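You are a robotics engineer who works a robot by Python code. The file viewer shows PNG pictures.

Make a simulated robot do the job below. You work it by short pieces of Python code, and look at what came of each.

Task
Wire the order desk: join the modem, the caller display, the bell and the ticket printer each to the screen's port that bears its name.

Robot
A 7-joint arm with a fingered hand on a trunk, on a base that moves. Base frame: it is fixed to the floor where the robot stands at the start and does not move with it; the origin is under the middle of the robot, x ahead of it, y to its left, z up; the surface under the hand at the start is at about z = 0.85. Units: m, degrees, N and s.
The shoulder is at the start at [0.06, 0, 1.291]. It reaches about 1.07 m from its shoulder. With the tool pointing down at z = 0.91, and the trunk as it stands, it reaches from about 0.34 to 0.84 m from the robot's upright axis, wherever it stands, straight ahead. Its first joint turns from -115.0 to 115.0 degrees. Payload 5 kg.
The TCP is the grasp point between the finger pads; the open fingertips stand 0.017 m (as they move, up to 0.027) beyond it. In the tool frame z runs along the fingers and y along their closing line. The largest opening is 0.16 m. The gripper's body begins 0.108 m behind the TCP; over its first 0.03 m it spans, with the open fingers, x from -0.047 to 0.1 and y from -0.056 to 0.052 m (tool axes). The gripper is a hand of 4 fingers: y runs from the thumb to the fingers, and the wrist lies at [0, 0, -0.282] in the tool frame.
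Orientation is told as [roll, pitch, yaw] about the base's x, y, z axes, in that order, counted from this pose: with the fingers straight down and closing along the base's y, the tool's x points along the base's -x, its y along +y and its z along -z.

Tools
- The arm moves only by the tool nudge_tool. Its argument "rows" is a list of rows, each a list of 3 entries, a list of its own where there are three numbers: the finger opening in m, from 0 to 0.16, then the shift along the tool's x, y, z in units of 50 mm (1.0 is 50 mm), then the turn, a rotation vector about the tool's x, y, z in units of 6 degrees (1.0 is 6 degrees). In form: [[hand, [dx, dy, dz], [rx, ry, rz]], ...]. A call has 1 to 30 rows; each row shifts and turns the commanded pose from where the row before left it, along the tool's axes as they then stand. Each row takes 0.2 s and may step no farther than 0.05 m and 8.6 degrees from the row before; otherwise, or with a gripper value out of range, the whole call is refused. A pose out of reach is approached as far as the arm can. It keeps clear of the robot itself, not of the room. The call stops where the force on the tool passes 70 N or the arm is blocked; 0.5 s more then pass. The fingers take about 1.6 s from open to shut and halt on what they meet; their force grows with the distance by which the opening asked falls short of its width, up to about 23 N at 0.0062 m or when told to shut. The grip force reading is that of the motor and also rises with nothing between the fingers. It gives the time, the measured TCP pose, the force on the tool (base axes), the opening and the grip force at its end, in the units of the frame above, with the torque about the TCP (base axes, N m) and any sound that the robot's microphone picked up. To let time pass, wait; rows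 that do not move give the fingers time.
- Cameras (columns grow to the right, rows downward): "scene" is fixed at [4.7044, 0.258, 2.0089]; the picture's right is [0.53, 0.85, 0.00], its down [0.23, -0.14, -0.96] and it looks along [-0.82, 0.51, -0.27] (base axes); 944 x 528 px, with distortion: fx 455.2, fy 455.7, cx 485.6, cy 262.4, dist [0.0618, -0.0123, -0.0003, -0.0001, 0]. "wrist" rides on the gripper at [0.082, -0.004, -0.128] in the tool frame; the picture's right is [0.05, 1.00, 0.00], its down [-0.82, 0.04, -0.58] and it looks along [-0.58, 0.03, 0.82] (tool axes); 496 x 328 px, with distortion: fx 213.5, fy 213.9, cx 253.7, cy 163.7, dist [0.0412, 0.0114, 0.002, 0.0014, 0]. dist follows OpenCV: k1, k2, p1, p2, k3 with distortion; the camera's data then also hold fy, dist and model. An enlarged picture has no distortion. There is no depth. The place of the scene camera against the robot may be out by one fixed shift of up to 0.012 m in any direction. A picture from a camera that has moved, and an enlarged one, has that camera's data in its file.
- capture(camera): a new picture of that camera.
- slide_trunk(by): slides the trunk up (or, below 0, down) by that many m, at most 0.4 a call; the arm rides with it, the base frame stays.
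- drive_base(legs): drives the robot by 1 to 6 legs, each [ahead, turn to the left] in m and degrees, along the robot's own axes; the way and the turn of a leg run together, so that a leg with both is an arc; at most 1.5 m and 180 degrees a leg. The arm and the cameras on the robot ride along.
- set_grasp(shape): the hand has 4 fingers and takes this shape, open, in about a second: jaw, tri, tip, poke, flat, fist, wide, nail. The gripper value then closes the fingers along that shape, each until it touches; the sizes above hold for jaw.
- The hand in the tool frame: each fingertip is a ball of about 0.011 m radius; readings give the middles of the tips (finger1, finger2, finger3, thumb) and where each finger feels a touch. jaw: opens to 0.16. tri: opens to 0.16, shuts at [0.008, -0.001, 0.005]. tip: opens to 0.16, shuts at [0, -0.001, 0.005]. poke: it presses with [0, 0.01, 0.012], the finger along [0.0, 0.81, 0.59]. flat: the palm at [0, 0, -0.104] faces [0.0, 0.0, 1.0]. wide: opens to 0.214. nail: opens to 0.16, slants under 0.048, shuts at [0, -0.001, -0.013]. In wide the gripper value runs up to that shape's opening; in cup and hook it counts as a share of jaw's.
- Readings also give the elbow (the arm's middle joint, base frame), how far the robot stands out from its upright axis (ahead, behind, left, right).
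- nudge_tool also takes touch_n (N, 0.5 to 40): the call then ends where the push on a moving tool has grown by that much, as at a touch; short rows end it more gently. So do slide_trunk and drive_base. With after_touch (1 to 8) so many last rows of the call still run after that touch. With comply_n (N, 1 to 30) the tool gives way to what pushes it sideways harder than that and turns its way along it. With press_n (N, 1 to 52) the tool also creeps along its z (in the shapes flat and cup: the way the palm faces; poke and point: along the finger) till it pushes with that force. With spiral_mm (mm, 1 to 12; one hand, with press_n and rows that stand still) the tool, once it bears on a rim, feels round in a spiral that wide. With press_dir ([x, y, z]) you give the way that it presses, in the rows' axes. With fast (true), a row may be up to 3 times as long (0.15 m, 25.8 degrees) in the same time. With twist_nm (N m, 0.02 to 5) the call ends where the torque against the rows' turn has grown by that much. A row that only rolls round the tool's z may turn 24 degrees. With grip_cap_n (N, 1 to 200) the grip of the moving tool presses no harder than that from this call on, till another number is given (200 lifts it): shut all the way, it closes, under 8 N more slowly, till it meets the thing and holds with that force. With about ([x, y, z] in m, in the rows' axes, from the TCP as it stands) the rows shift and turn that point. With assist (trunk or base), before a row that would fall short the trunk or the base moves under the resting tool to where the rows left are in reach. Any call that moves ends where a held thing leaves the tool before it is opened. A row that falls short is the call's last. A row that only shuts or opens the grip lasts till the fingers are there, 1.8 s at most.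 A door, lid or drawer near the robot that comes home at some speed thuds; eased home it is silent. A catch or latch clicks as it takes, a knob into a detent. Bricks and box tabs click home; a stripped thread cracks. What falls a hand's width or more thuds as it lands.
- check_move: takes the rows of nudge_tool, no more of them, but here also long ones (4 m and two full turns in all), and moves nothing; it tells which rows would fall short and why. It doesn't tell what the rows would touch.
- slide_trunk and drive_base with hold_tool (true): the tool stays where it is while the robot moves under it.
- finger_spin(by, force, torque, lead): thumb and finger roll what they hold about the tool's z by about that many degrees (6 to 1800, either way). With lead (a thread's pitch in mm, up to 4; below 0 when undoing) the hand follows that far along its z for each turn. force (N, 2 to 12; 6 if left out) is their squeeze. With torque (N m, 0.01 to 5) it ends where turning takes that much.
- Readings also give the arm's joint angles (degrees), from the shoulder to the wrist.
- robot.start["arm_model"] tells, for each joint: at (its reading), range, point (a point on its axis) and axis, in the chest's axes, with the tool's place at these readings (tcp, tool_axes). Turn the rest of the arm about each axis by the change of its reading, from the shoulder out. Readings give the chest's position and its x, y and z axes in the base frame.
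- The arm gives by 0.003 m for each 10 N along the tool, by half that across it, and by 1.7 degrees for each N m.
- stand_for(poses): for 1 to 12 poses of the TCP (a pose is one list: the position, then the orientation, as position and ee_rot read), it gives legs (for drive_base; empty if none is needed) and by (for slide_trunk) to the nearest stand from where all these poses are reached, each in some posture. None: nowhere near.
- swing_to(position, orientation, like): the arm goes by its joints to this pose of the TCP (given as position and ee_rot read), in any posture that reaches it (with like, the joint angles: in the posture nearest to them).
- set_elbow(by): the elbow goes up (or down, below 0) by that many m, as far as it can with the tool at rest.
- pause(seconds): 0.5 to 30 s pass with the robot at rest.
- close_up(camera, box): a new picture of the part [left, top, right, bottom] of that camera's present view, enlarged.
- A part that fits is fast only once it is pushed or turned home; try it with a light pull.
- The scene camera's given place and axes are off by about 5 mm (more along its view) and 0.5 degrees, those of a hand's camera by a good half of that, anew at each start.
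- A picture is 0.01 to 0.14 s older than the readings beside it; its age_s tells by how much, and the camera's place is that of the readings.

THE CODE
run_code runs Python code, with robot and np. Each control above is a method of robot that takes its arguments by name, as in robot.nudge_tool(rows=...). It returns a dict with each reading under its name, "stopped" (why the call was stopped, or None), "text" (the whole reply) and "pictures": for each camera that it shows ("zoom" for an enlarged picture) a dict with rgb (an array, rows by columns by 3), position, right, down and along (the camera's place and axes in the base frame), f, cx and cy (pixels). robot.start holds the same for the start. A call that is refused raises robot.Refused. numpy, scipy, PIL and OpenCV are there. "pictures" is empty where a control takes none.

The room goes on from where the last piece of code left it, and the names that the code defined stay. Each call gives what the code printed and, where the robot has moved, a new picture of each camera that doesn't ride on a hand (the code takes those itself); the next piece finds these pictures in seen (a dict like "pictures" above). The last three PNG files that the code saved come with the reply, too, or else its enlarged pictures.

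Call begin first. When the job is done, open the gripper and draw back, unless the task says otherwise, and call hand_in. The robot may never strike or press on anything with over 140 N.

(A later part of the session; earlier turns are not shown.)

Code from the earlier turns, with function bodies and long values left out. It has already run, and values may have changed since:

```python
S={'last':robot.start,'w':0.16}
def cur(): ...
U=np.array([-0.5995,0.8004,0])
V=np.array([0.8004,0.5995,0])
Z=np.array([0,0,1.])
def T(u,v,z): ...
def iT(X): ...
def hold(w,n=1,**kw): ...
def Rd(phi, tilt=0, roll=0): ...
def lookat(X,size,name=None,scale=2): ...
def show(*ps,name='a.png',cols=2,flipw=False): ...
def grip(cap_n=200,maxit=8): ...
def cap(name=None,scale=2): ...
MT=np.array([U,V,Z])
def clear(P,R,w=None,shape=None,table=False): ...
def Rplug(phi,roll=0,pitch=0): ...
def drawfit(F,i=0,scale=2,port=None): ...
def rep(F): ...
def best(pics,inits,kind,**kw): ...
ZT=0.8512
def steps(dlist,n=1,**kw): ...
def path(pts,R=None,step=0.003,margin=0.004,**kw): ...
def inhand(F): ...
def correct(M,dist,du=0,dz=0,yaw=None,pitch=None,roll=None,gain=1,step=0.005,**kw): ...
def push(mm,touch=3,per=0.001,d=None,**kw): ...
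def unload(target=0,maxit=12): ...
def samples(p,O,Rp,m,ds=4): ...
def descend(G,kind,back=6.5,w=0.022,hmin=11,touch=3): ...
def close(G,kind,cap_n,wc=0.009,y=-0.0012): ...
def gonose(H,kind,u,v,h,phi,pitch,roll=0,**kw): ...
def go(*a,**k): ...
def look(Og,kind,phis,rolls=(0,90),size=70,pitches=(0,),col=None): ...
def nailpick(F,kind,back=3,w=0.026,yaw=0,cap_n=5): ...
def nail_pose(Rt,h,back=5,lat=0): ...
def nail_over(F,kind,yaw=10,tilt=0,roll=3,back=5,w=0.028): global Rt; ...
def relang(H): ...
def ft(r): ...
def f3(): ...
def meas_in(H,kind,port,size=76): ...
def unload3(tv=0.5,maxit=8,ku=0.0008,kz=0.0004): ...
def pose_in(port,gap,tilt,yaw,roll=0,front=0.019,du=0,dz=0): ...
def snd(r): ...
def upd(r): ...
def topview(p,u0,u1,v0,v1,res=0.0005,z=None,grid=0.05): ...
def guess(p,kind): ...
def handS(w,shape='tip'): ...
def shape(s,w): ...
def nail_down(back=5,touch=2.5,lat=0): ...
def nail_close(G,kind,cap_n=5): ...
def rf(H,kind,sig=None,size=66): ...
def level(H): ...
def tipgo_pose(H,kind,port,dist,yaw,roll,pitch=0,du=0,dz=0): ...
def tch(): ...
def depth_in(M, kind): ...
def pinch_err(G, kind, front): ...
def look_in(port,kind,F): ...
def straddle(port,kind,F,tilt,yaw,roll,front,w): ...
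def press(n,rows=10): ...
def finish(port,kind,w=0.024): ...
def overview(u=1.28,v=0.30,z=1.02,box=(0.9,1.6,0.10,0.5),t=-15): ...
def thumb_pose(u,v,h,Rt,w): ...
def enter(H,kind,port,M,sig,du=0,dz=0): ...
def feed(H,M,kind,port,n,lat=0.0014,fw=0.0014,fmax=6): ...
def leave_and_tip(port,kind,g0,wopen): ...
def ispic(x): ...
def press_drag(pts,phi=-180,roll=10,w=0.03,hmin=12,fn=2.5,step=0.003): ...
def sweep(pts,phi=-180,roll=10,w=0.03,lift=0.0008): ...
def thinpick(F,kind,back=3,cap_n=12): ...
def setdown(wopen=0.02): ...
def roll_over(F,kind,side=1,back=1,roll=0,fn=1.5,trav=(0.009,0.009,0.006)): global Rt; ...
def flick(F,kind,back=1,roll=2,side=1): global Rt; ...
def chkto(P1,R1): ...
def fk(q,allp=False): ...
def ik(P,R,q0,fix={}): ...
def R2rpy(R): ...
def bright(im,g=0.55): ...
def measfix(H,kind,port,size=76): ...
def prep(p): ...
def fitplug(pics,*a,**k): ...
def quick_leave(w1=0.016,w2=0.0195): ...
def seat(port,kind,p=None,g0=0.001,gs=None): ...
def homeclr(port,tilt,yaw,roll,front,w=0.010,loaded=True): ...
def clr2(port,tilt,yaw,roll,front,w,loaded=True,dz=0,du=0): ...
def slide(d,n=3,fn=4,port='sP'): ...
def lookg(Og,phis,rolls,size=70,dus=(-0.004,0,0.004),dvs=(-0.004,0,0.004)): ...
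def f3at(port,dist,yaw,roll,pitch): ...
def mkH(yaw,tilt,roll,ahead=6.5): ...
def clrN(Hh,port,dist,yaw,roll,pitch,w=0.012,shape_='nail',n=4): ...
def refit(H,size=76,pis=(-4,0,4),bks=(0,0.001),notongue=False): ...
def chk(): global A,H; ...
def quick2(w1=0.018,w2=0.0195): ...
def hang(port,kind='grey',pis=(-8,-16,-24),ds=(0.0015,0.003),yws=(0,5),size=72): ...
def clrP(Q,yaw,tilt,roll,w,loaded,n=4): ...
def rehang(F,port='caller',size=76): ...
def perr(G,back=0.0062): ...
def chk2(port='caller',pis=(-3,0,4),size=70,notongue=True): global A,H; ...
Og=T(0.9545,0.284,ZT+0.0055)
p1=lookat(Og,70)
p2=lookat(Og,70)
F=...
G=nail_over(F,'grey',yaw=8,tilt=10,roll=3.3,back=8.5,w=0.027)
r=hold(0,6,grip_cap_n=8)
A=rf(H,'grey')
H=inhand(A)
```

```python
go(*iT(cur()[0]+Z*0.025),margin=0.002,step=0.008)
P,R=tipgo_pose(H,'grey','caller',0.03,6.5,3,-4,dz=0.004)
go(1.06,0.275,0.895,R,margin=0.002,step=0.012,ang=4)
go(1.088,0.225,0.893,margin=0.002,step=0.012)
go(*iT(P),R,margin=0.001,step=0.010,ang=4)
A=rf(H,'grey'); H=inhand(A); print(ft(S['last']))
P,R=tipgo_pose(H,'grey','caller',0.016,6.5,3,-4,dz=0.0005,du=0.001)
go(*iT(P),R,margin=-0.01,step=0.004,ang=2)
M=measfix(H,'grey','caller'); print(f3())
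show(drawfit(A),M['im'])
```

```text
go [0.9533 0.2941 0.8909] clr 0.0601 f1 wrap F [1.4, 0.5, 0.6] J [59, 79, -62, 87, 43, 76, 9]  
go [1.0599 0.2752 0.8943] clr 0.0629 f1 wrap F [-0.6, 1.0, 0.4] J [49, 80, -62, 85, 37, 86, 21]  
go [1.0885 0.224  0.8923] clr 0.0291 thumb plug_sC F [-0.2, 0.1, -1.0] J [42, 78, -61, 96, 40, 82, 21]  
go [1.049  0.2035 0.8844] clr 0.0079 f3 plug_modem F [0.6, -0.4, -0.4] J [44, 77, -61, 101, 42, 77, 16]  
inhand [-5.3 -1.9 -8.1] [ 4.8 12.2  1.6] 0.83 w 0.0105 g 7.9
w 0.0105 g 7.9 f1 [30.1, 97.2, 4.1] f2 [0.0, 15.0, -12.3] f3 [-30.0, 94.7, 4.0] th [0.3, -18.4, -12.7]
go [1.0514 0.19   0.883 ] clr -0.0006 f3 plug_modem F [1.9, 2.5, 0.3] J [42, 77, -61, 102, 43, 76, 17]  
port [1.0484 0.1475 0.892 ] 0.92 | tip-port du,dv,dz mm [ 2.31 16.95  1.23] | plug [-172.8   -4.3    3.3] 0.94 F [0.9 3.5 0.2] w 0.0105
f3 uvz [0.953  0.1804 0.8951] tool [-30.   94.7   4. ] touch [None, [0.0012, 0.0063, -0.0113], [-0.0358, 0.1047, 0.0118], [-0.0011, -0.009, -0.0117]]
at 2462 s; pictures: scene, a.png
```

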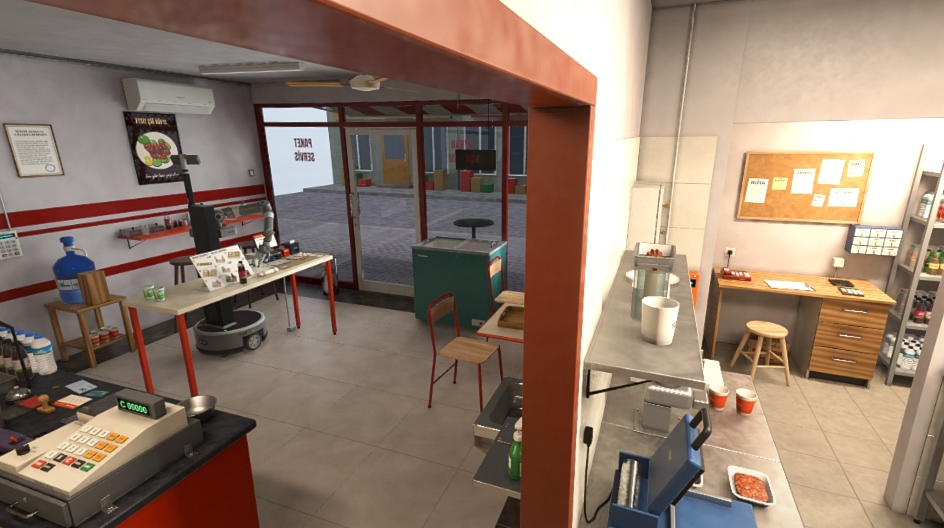

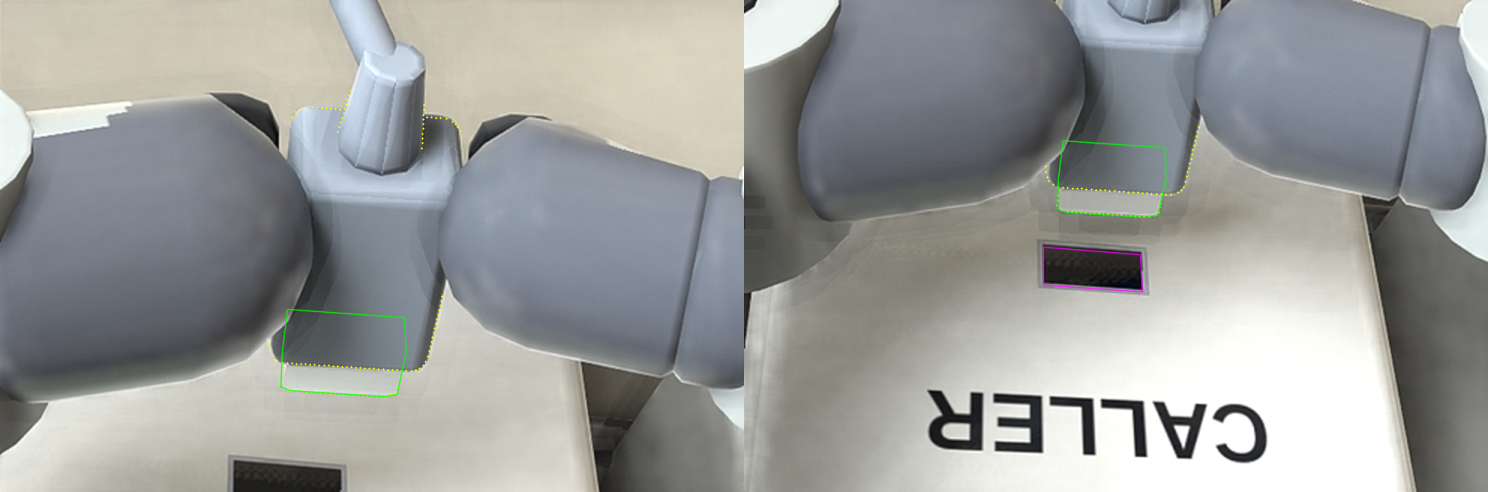

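```python
steps([V*0.002]*2)
M=measfix(H,'grey','caller'); print(f3())
correct(M,0.021,du=0.001,dz=0.001,yaw=6.5,roll=8.5,pitch=-10)
M=measfix(H,'grey','caller'); print(f3())
correct(M,0.011,du=0.0005,dz=0.0005,touch_n=3,step=0.002)
M=measfix(H,'grey','caller'); print(f3()); show(M['im'],cap())
print(clrN(H,'caller',-0.003,6.5,8.5,-10))
```

```text
port [1.0483 0.1475 0.891 ] 0.89 | tip-port du,dv,dz mm [ 2.22 20.69  0.38] | plug [-173.6   -4.2    3.3] 0.73 F [ 0.1  0.1 -0.2] w 0.0109
f3 uvz [0.9526 0.1827 0.8925] tool [-30.   94.7   4. ] touch [None, [0.001, 0.0058, -0.0124], None, [-0.0004, -0.01, -0.012]]
port [1.0484 0.1475 0.8904] 0.90 | tip-port du,dv,dz mm [ 1.09 20.73  0.36] | plug [-173.4  -10.     8.6] 0.58 F [-0.4  0.2  0. ] w 0.0109
f3 uvz [0.9522 0.1855 0.9012] tool [-30.   94.7   4. ] touch [None, [0.0014, 0.0067, -0.0114], None, [0.0004, -0.0094, -0.0124]]
port [1.0484 0.1475 0.8906] 0.92 | tip-port du,dv,dz mm [ 0.36 10.35  0.41] | plug [-173.4  -10.1    8.5] 0.49 F [-0.2  0.2 -0.1] w 0.0099
f3 uvz [0.9522 0.1746 0.901 ] tool [-30.   94.7   4. ] touch [None, [0.0017, 0.0064, -0.0123], None, [0.0002, -0.0091, -0.0125]]
[(-2.9, 'thumb-plug_sC'), (-0.2, 'f3-plug_modem'), (1.4, 'thumb-sbase'), (1.6, 'f3-modem')]
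at 2467 s; pictures: scene, a.png
```

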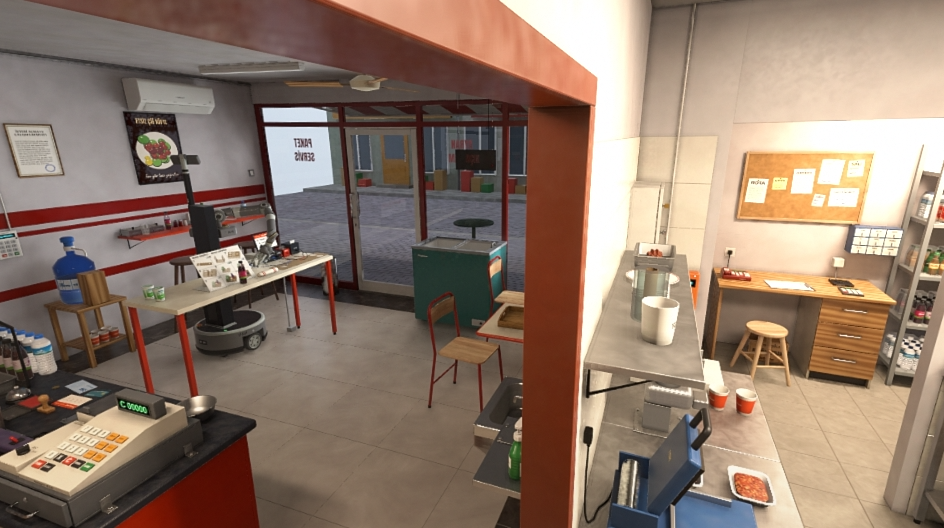

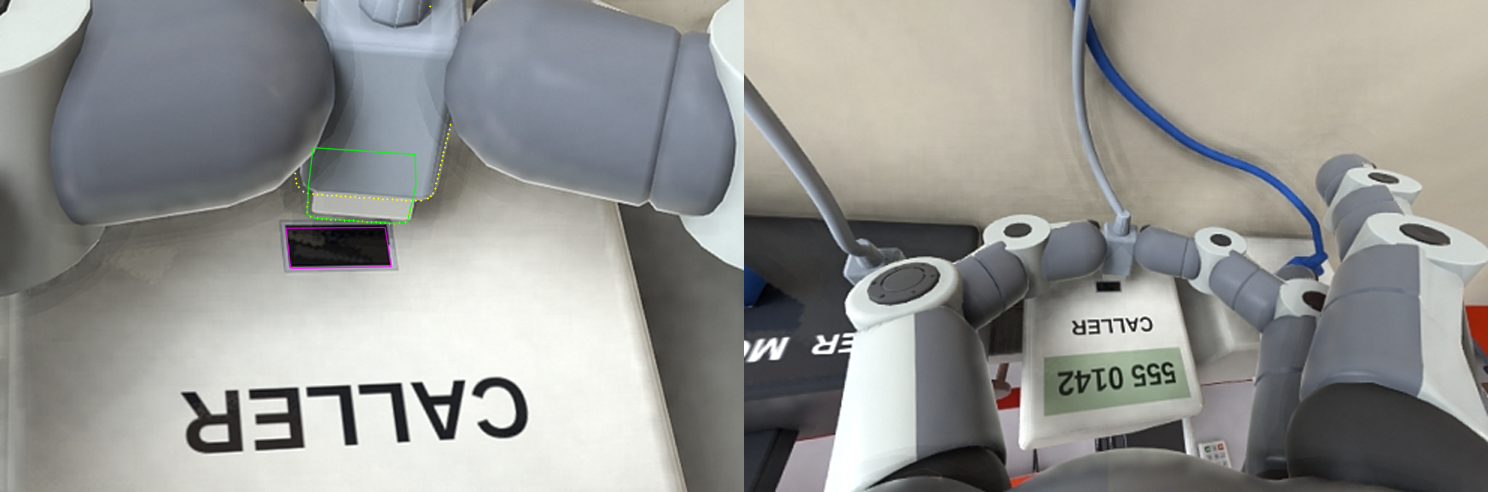

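```python
A=refit(H,pis=(0,3)); H=inhand(A)
for pi in(-2,-5,-8,-10):
  for yw,ro in((6.5,8),(6.5,7),(5,8)):
    print(pi,yw,ro,clrN(H,'caller',-0.002,yw,ro,pi),f3at('caller',-0.002,yw,ro,pi)[0])
show(A['im'],cols=1)
```

```text
refit 0.85 [-5.  -1.6 -8. ] [ 4.2 12.7 -0.4] [-172.7   -9.5   10.3] tip [1.0482 0.1582 0.8907]
-2 6.5 8 [(-1.3, 'f3-plug_modem'), (-0.4, 'f3-modem'), (1.4, 'thumb-sbase'), (2.4, 'thumb-plug_sC')] [0.9518 0.1588 0.8973]
-2 6.5 7 [(-1.5, 'f3-plug_modem'), (-0.5, 'f3-modem'), (1.5, 'thumb-sbase'), (3.6, 'thumb-plug_sC')] [0.9517 0.1588 0.8956]
-2 5 8 [(-3.0, 'f3-modem'), (-1.6, 'f3-plug_modem'), (2.8, 'thumb-plug_sC'), (3.6, 'thumb-sbase')] [0.9515 0.1563 0.8973]
-5 6.5 8 [(-1.3, 'f3-plug_modem'), (-0.1, 'f3-modem'), (1.2, 'thumb-plug_sC'), (2.6, 'thumb-sbase')] [0.9518 0.1592 0.8972]
-5 6.5 7 [(-1.5, 'f3-plug_modem'), (-0.2, 'f3-modem'), (2.3, 'thumb-plug_sC'), (2.8, 'thumb-sbase')] [0.9517 0.159  0.8955]
-5 5 8 [(-2.7, 'f3-modem'), (-1.6, 'f3-plug_modem'), (1.6, 'thumb-plug_sC'), (4.4, 'thumb-sbase')] [0.9515 0.1566 0.8972]
-8 6.5 8 [(-1.2, 'f3-plug_modem'), (-0.0, 'thumb-plug_sC'), (0.3, 'f3-modem'), (3.1, 'thumb-sbase')] [0.9519 0.1595 0.897 ]
-8 6.5 7 [(-1.4, 'f3-plug_modem'), (0.0, 'f3-modem'), (1.1, 'thumb-plug_sC'), (3.3, 'thumb-sbase')] [0.9517 0.1593 0.8954]
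-8 5 8 [(-2.3, 'f3-modem'), (-1.6, 'f3-plug_modem'), (0.5, 'thumb-plug_sC'), (4.9, 'thumb-sbase')] [0.9515 0.157  0.897 ]
-10 6.5 8 [(-1.2, 'f3-plug_modem'), (-0.8, 'thumb-plug_sC'), (0.5, 'f3-modem'), (3.4, 'thumb-sbase')] [0.9519 0.1597 0.8969]
-10 6.5 7 [(-1.4, 'f3-plug_modem'), (0.2, 'f3-modem'), (0.3, 'thumb-plug_sC'), (3.6, 'thumb-sbase')] [0.9518 0.1594 0.8953]
-10 5 8 [(-2.1, 'f3-modem'), (-1.6, 'f3-plug_modem'), (-0.3, 'thumb-plug_sC'), (5.2, 'thumb-sbase')] [0.9516 0.1572 0.8969]
at 2467 s; pictures: a.png
```

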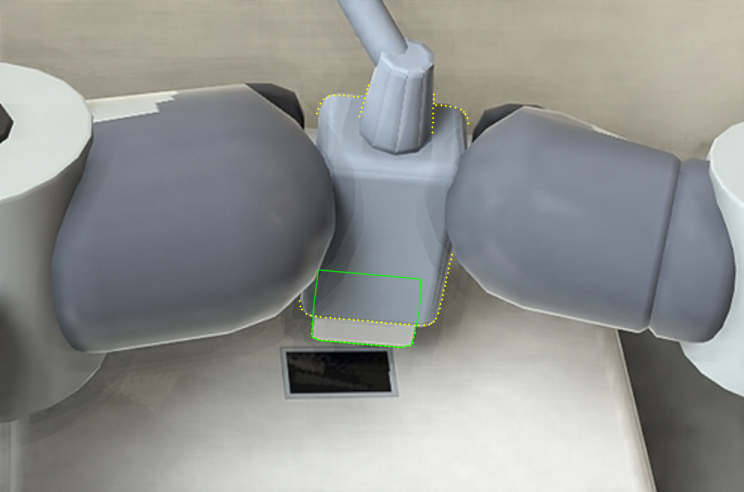

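```python
M=measfix(H,'grey','caller')
correct(M,0.008,dz=0.0008,yaw=7,roll=9.8,pitch=-7,touch_n=3,step=0.002)
M=measfix(H,'grey','caller'); print(f3())
correct(M,0.0035,dz=0.0008,touch_n=3,step=0.0015)
M=measfix(H,'grey','caller'); print(f3()); show(M['im'],M['pics'][0])
```

```text
port [1.0484 0.1475 0.8906] 0.92 | tip-port du,dv,dz mm [-0.21 10.72  0.05] | plug [-172.7   -9.5   10.3] 0.89 F [ 0.1 -0.2 -0.6] w 0.0099
port [1.0493 0.1475 0.8902] 0.90 | tip-port du,dv,dz mm [0.15 9.02 1.71] | plug [-173.    -7.     9.8] 0.89 F [-0.   0.1  1. ] w 0.0099
f3 uvz [0.9518 0.1722 0.9017] tool [-30.   95.8   3.8] touch [None, [0.0017, 0.0074, -0.0121], [-0.0261, 0.1051, 0.0112], [-0.0002, -0.0087, -0.0117]]
port [1.0485 0.1475 0.8908] 0.92 | tip-port du,dv,dz mm [-0.59  3.3   1.06] | plug [-173.1   -7.     9.9] 0.78 F [0.2 0.4 1.3] w 0.0104
f3 uvz [0.9499 0.1677 0.9037] tool [-30.4  96.1   2.3] touch [None, [0.0004, 0.007, -0.012], [-0.0233, 0.1057, 0.0111], [0.0006, -0.0093, -0.0116]]
at 2470 s; pictures: scene, a.png
```

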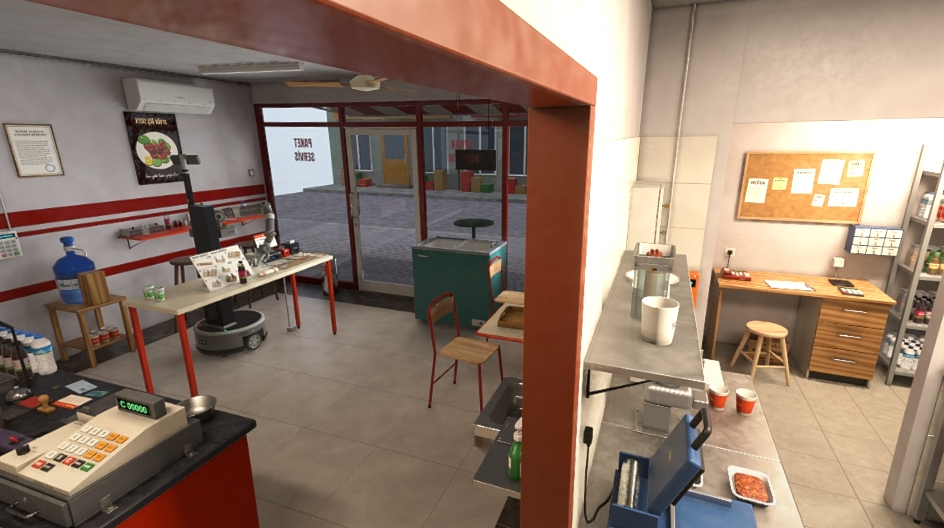

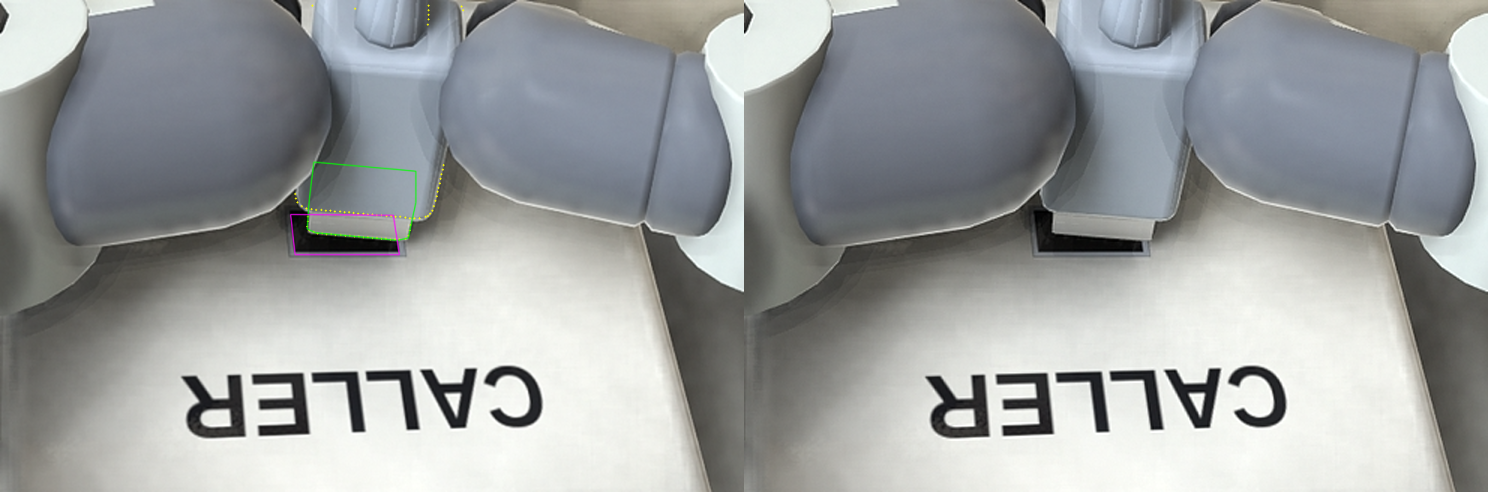

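```python
steps([U*0.0007-V*0.001-Z*0.0002])
r=push(4,3.5)
S['port']='caller'; chk(); show(A['im'],A['pics'][0])
```

```text
push [-0.1 -0.4  2.2] F [-0.6  1.2 -0.2] stopped in row 4: the force on the tool  | sound: []
refit 0.80 [-4.9 -1.3 -8.2] [ 2.9 12.5  0.4] [-171.8   -7.5    9. ] tip [1.0478 0.1498 0.8922]
  gap 9.2 depth -0.2 rayshift 2.5
f3 uvz [0.951  0.1653 0.9035] tool [-30.1  95.9   2.8] touch [None, [-0.0006, 0.0064, -0.0115], [-0.0237, 0.1051, 0.0108], [-0.0001, -0.0094, -0.0125]] [-0.4  1.6  1.5] w 0.0104 8.3
at 2472 s; pictures: scene, a.png
```

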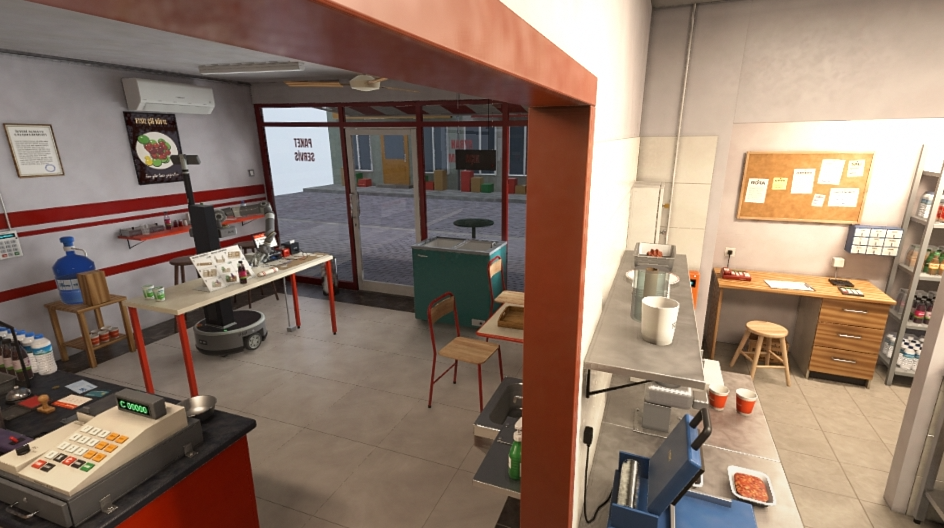

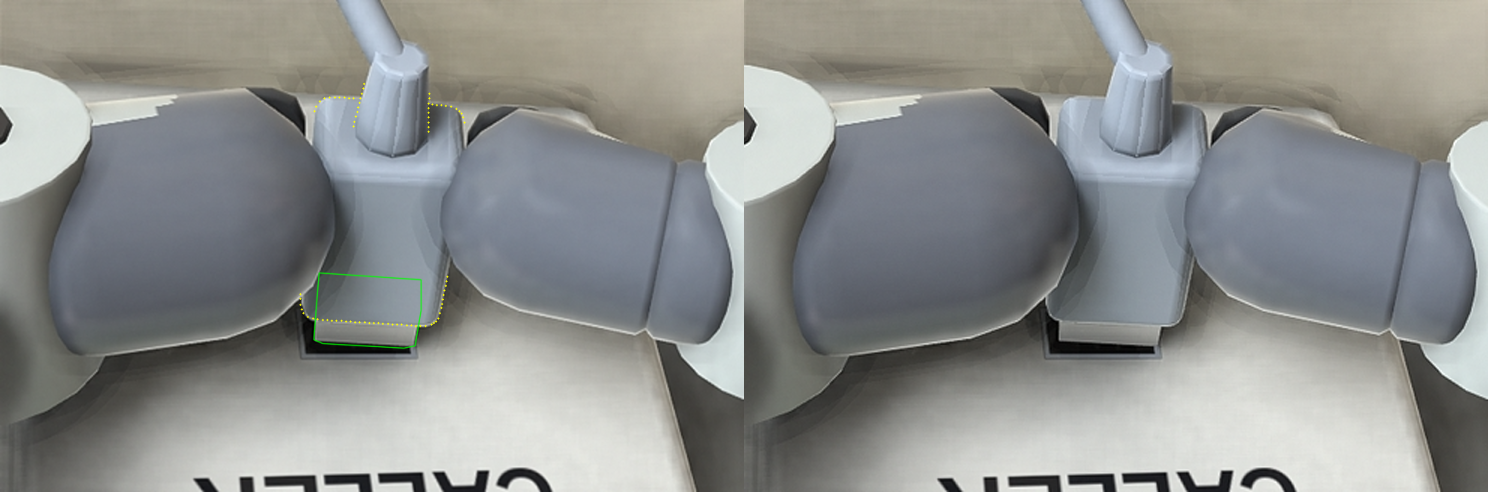

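```python
steps([-V*0.00085+U*0.00015]*3); chk(); show(A['im'],A['pics'][0])
```

```text
refit 0.79 [-4.8 -0.8 -7.6] [ 1.4 13.   1. ] [-170.1   -7.2    7.9] tip [1.0483 0.148  0.892 ]
  gap 8.4 depth 0.6 rayshift 1.3
f3 uvz [0.953  0.1644 0.9021] tool [-29.7  94.9   3.4] touch [None, [-0.0001, 0.007, -0.0122], None, [-0.0003, -0.0093, -0.0131]] [-1.6  6.1  1. ] w 0.0107 8.0
at 2474 s; pictures: scene, a.png
```

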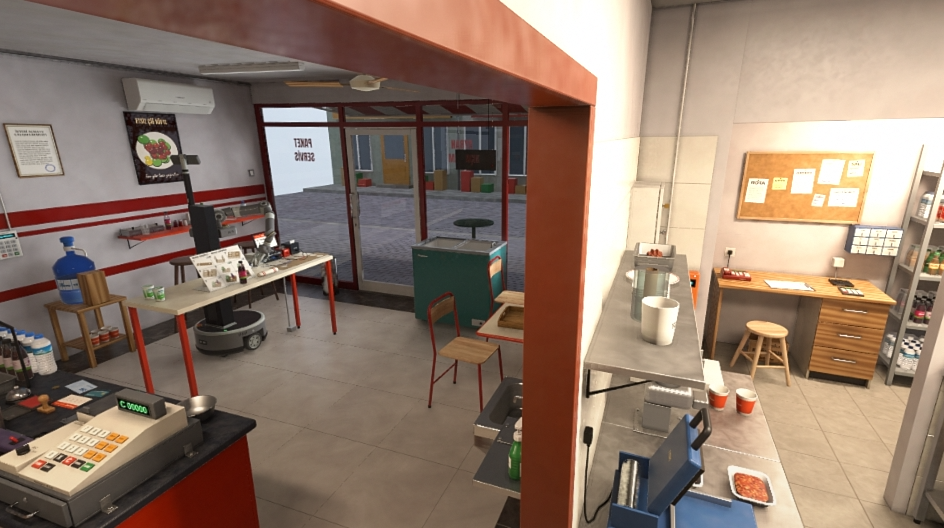

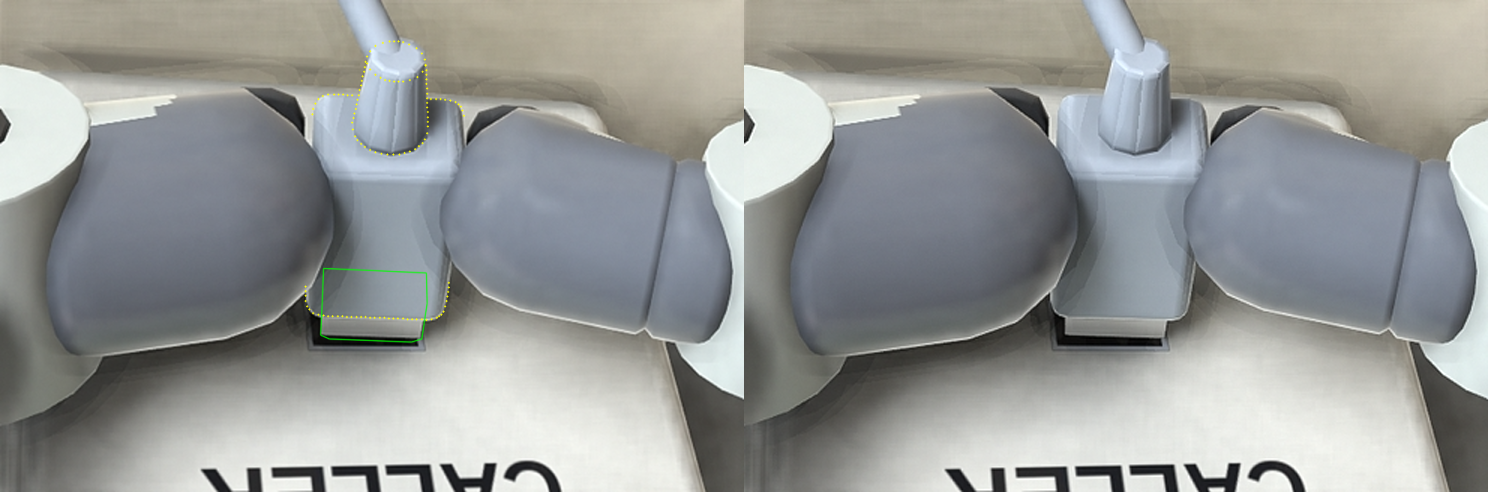

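```python
steps([V*0.001]*2+[V*0.003+Z*0.0005]*6)
for c in(4,3,2.2):
    r=hold(0,6,grip_cap_n=c); print(c,ft(r),tch())
A=refit(H,pis=(0,3)); H=inhand(A); show(A['im'],cols=1)
```

```text
4 w 0.0108 g 4.2 f1 [29.3, 104.0, 0.1] f2 [0.0, 14.9, -10.8] f3 [-30.0, 103.5, -0.2] th [0.5, -19.9, -14.3] [None, [0, 7, -12], None, [-1, -10, -12]]
3 w 0.0115 g 2.6 f1 [30.2, 109.2, -2.8] f2 [0.1, 15.4, -11.9] f3 [-30.2, 109.9, -2.4] th [0.5, -19.9, -14.3] [None, [0, 7, -12], None, [0, -10, -12]]
2.2 w 0.0111 g 2.7 f1 [29.3, 113.4, -5.6] f2 [-0.2, 15.0, -11.0] f3 [-30.3, 113.0, -6.6] th [0.7, -19.2, -13.8] [None, [0, 7, -11], None, [0, -9, -12]]
refit 0.80 [-5.  -1.5 -6.8] [ 2.9 13.3 -1.4] [-171.6   -6.5   10.6] tip [1.048  0.1658 0.894 ]
at 2480 s; pictures: scene, a.png
```

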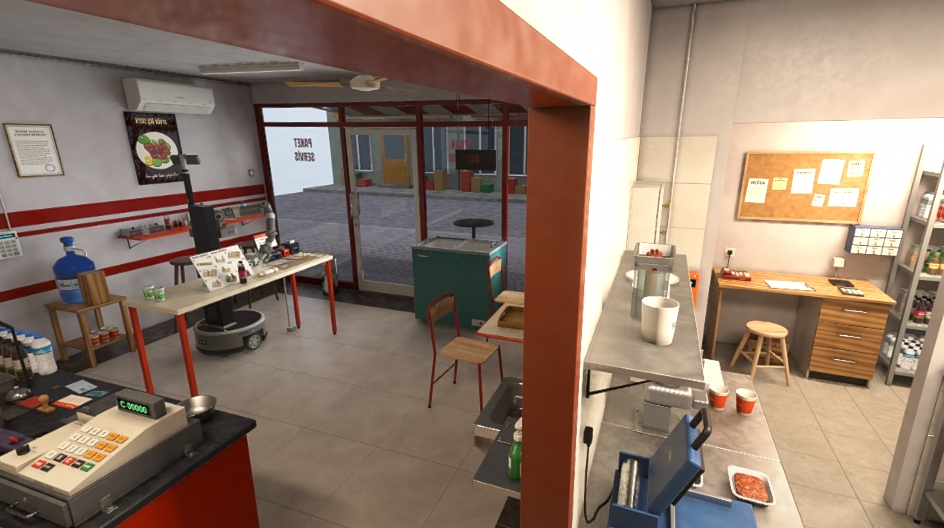

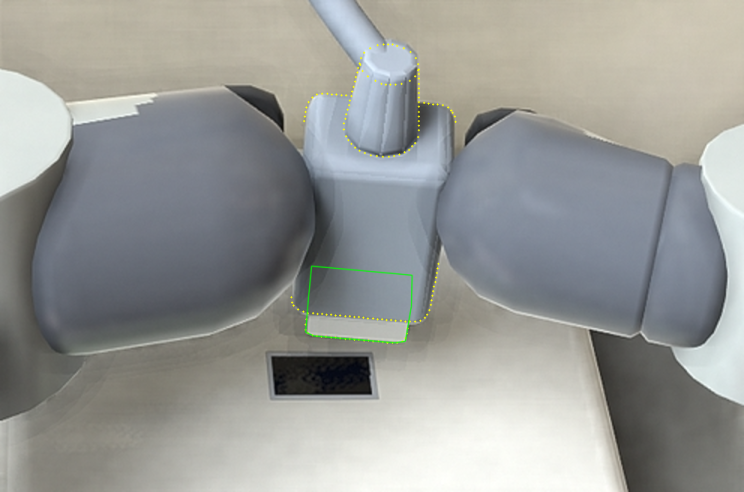

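```python
hold(0,3,grip_cap_n=4.5)
go(1.05,0.235,0.895,margin=0.001,step=0.008)
Rset=Rd(-180+8,12,2)
go(0.985,0.275,0.89,Rset,margin=0.002,step=0.012,ang=4)
go(0.957,0.287,0.868,margin=0.002,step=0.008)
r=path([T(0.957,0.287,0.845)],step=0.001,touch_n=2.5,margin=-0.02); print((r['stopped'] or '')[:30],iT(cur()[0]),tch())
P,R=cur(); Og=P+R@H[0]
hold(0.027,6); steps([Z*0.003]*2+[Z*0.008]*4)
F=lookg(Og,(-175,-168),(0,),dus=(-0.002,0.002),dvs=(-0.002,0.002)); show(drawfit(F),cap())
```

```text
go [1.0502 0.2348 0.8946] clr 0.0095 f3 plug_modem F [0.8, 0.0, 0.1] J [45, 80, -62, 90, 33, 83, 24]  
go [0.9846 0.2724 0.8911] clr 0.0456 f3 plug_modem F [-0.3, 0.0, -0.2] J [57, 78, -60, 89, 41, 79, 16]  
go [0.9572 0.2873 0.8672] clr 0.061 cam wrap F [-0.5, 1.4, -0.8] J [62, 81, -59, 83, 41, 78, 16]  
stopped in row 9: the force on [0.9574 0.2893 0.8618] [[33, 103, 8], [0, 7, -12], None, [0, -9, -11]]
O [0.959  0.2845 0.8623] phi,pitch(down+),roll [-171.7   26.7   -0.6] score 0.81 sd [0.35 0.04 0.45] [0.6 0.2 0.2]
at 2492 s; pictures: scene, a.png
```

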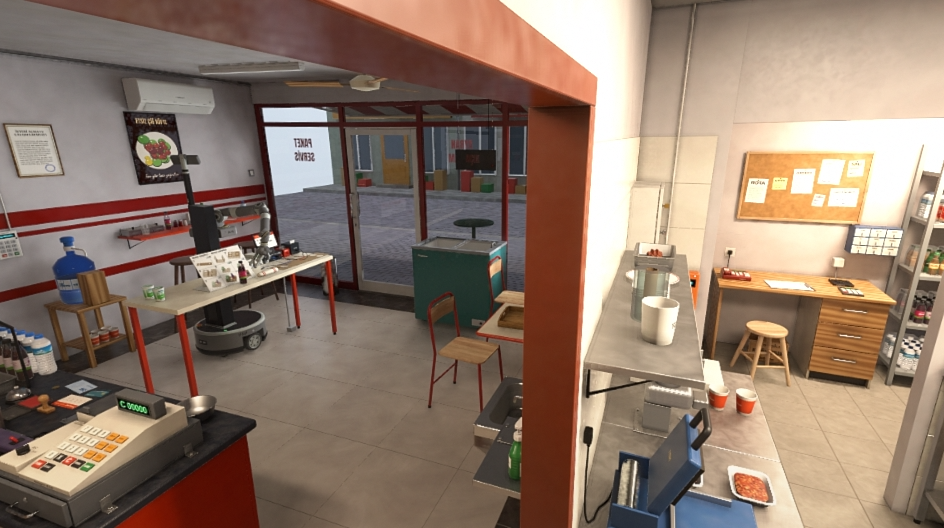

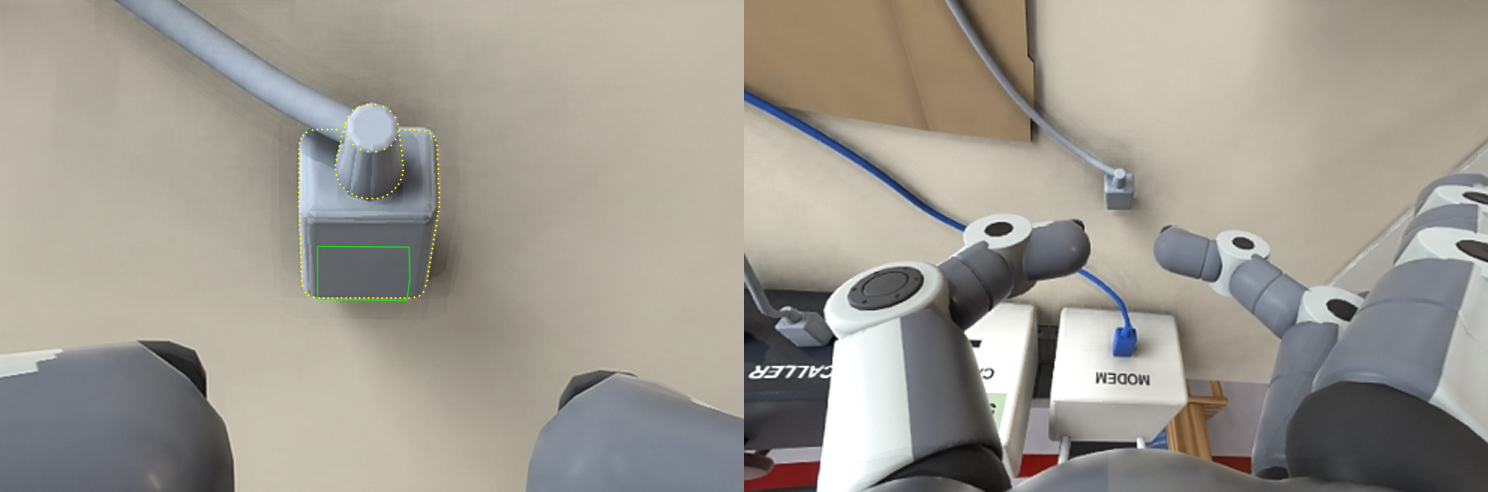

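```python
Fq=F
go(0.957,0.29,0.96,Rd(-180,0),margin=0.003)
shape('tip',0.03)
go(0.955,0.288,0.915,Rd(-215,-8),margin=0.003,ang=6); upd(robot.pause(seconds=0.5)); p2=lookat(Fq['O'],66)
F=best([Fq['pics'][0],p2],[(Fq['O']+Z*dz+V*dv_,Fq['R']) for dz in(-.002,0,.002) for dv_ in(-.002,0,.002)],'grey',sig=(.004,.004,.003,10,8,10)); rep(F)
show(drawfit(F,0),drawfit(F,1))
for hy,ht,hr in((7,33,3.5),(7,33,2),(8,35,1)):
    Rh=F['R']@mkH(hy,ht,hr)[1].T; Q=F['O']-F['R'][:,0]*0.007; P=Q-Rh@np.array([0,-0.001,0.005]); S['loaded']=True
    print(hy,ht,hr,'world',relang((None,Rh.T@Rplug(-180))),iT(Q),[(round(float(c[0])*1000,1),c[1],c[2]) for c in clear(P,Rh,0.012,'tip',table=True)[:4]]); S['loaded']=False
    print('   home',clr2('caller',ht,hy+2.5,hr+1,0.02,0.012)[:4])
```

```text
go [0.9565 0.2875 0.962 ] clr 0.0394 f1 sign3 F [0.0, 0.1, -1.0] J [58, 67, -63, 98, 48, 73, 14]  
tip 0.0292
go [0.9561 0.2906 0.9131] clr 0.0332 f3 modem F [-0.1, 0.9, -0.1] J [51, 76, -66, 104, 67, 67, 44]  
O [0.9584 0.2844 0.8614] phi,pitch(down+),roll [-170.9   26.7   -0.5] score 0.73 sd [0.54 0.43 0.48] [0.5 0.2 0.1]
7 33 3.5 world [14.   6.3  5.8] [0.9594 0.2906 0.8645] [(0.7, 'thumb', 'table'), (4.4, 'f2', 'table'), (11.0, 'f1', 'table'), (17.6, 'f3', 'table')]
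   home [(0.3, 'f3-modem'), (4.4, 'thumb-caller'), (10.2, 'f3-plug_modem'), (11.2, 'f2-caller')]
7 33 2 world [14.7  6.4  4.4] [0.9594 0.2906 0.8645] [(1.1, 'thumb', 'table'), (4.0, 'f2', 'table'), (8.7, 'f1', 'table'), (15.4, 'f3', 'table')]
   home [(0.4, 'f3-modem'), (4.4, 'thumb-caller'), (7.7, 'f3-plug_modem'), (11.2, 'f2-caller')]
8 35 1 world [16.   8.5  4. ] [0.9594 0.2906 0.8645] [(1.3, 'thumb', 'table'), (3.8, 'f2', 'table'), (6.9, 'f1', 'table'), (15.7, 'f3', 'table')]
   home [(2.8, 'f3-modem'), (4.1, 'thumb-caller'), (6.8, 'f3-plug_modem'), (11.5, 'f2-caller')]
at 2500 s; pictures: scene, a.png
```

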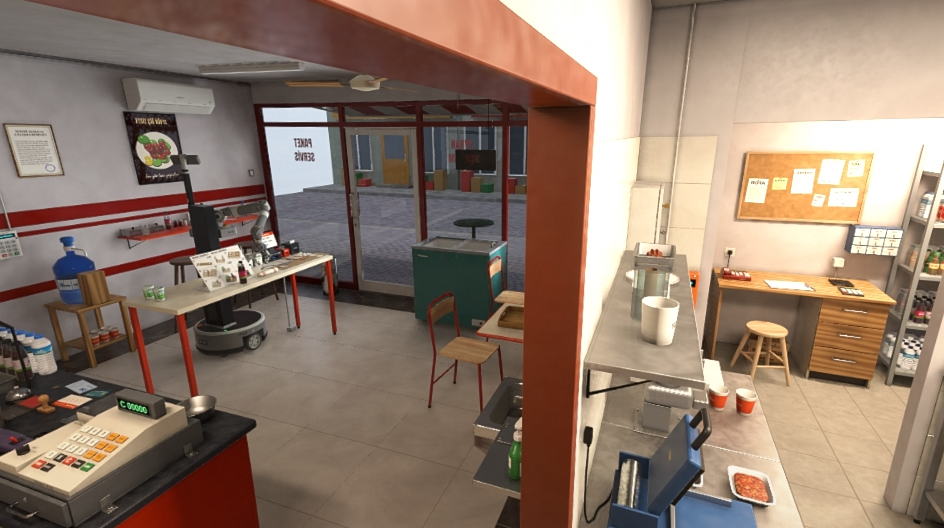

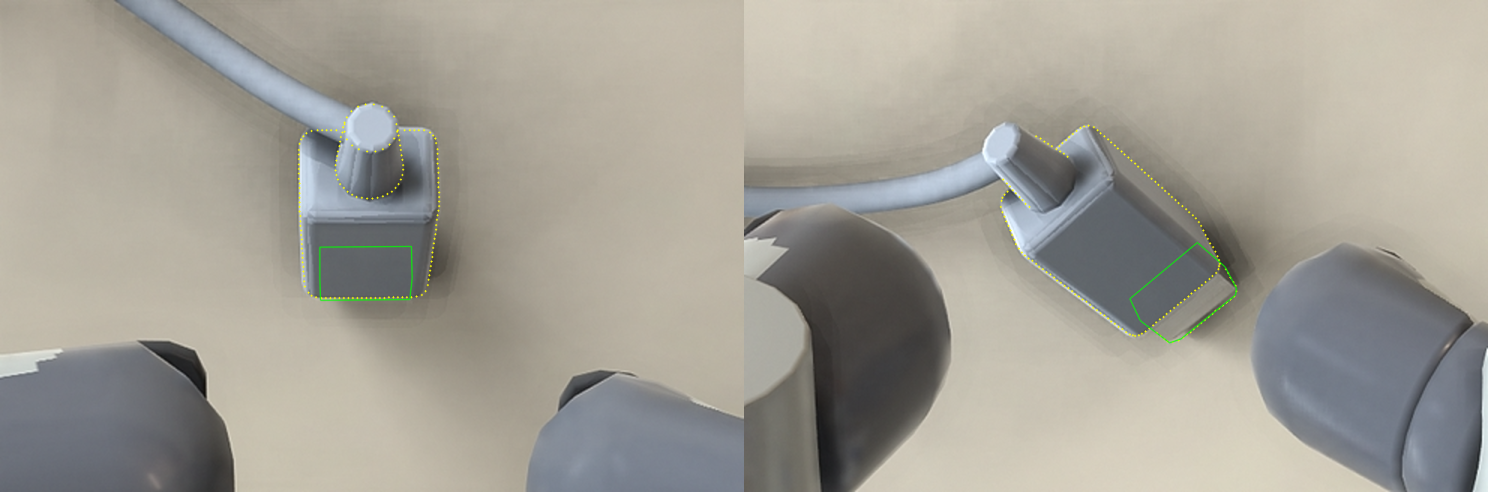

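```python
Rh=F['R']@mkH(8,34,0.5)[1].T
def Pfor(F,back=0.007): return F['O']-F['R'][:,0]*back-Rh@np.array([0,-0.001,0.005])
go(*iT(Pfor(F)+Z*0.024),Rh,w=0.028,margin=0.002,ang=6); upd(robot.pause(seconds=0.5))
p3=lookat(F['O'],64)
G=best([p2,p3],[(F['O']+U*du,F['R']) for du in(-.0015,0,.0015)],'grey',sig=(.003,.003,.002,5,5,5)); rep(G); print(np.round(np.array(G['sh'])@MT.T*1000,1))
G['O']=G['O']+G['sh'][1]
go(*iT(Pfor(G)+Z*0.008),margin=0.001,step=0.005)
r=path([Pfor(G)],step=0.001,touch_n=2.5,margin=-0.01); print((r['stopped'] or '')[:30],iT(cur()[0]),tch())
upd(robot.pause(seconds=0.5)); p4=lookat(G['O'],64)
G2=best([p4],[(G['O']+U*du,G['R']) for du in(-.0015,0,.0015)],'grey',sig=(.002,.002,.0005,4,4,4),rngs=(8,6,4,3,2,2)); rep(G2)
P,R=cur(); print('err',np.round(MT@(Pfor(G2)-P)*1000,1),ft(S['last']))
show(drawfit(G,1),drawfit(G2))
```

```text
go [0.9601 0.2926 0.8938] clr 0.0409 f3 modem F [0.2, -0.1, 0.0] J [58, 75, -58, 91, 44, 69, 9]  
O [0.9582 0.2853 0.8619] phi,pitch(down+),roll [-171.3   27.1   -0.9] score 0.76 sd [0.5  0.42 0.46] [0.4 0.2 0.1]
[[-0.3 -0.5 -0.5]
 [ 0.2  0.6  0.5]]
go [0.9572 0.2917 0.8796] clr 0.0513 f1 wrap F [0.5, 0.2, -0.4] J [59, 76, -57, 90, 45, 68, 10]  
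stopped in row 10: the force o [0.9599 0.2936 0.8716] [None, None, None, [8, -31, 19]]
O [0.9576 0.2856 0.8623] phi,pitch(down+),roll [-171.7   27.1   -0.7] score 0.72 sd [0.42 0.07 0.17] [0.5 0.2 0.2]
err [-2.  -0.9 -1.1] w 0.0267 g 0.0 f1 [30.3, 124.2, -14.8] f2 [-0.4, 23.7, 5.7] f3 [-30.7, 123.7, -14.4] th [0.8, -26.3, 4.1]
at 2507 s; pictures: scene, a.png
```

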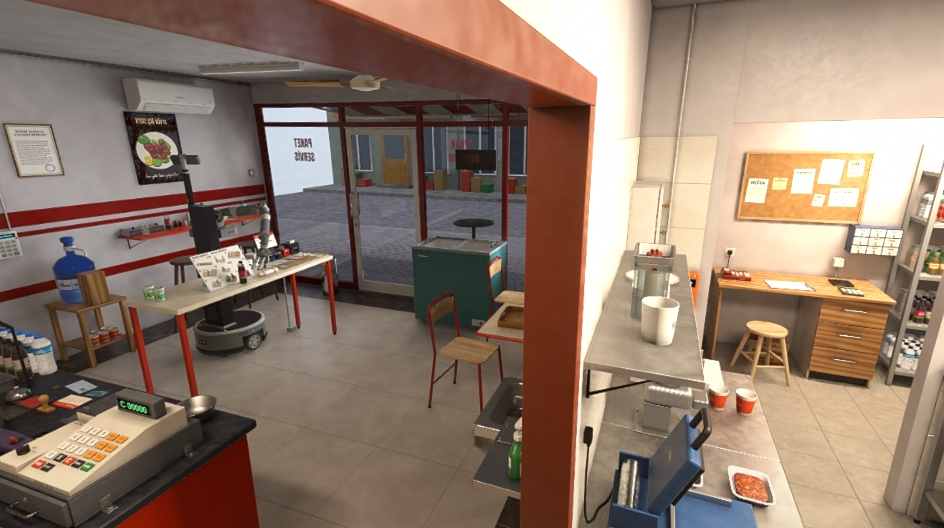

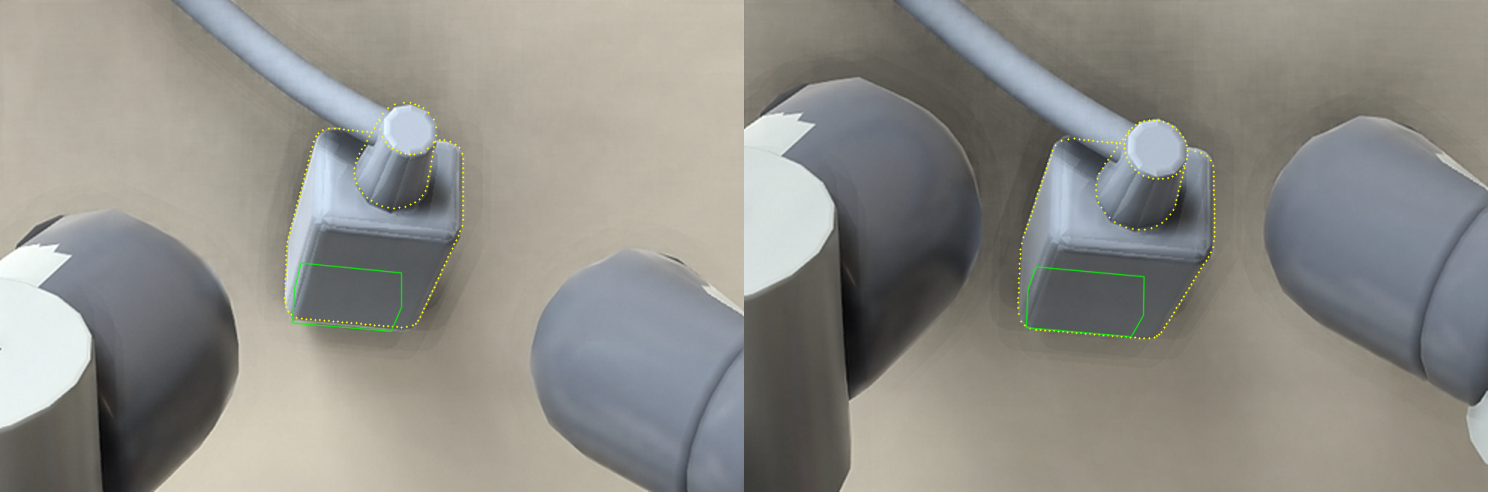

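```python
steps([Z*0.0004-U*0.0004-V*0.0004])
P,R=cur(); H=(R.T@(G2['O']-P),R.T@G2['R']); H=(np.array([H[0][0],-0.0012,H[0][2]]),H[1]); print(np.round(H[0]*1000,1),relang(H))
r=hold(0.0,8,grip_cap_n=10); print(ft(r),tch(),np.round(MT@r['contact_force'],1))
steps([Z*0.002]*5); grip(200)
steps([Z*0.005]*3)
S['notongue']=True
try: A=rf(H,'grey',sig=(.001,.001,.001,5,5,5),size=60); A['im']=drawfit(A)
finally: S['notongue']=False
show(A['im'],A['pics'][0])
```

```text
[-5.4 -1.2 11. ] [ 8.8 34.3  0.5]
w 0.0122 g 9.9 f1 [30.3, 93.8, 5.5] f2 [-0.1, 14.2, 6.0] f3 [-29.9, 97.5, 3.1] th [-0.9, -19.5, 4.3] [None, [1, 7, 5], None, [-2, -10, 5]] [ 1.1 -0.5 -0.5]
grip 0.0124 23.3 [[0.03, 0.0954, 0.004], [-0.0001, 0.0142, 0.006], [-0.0298, 0.0948, 0.0036], [0.0002, -0.0176, 0.0035]] [None, [0.0007, 0.008, 0.0047], None, [-0.0004, -0.0079, 0.0031]]
inhand [-6.4 -0.3  9.7] [ 5.9 34.3  2.3] 0.81 w 0.0124 g 23.3
at 2516 s; pictures: scene, a.png
```

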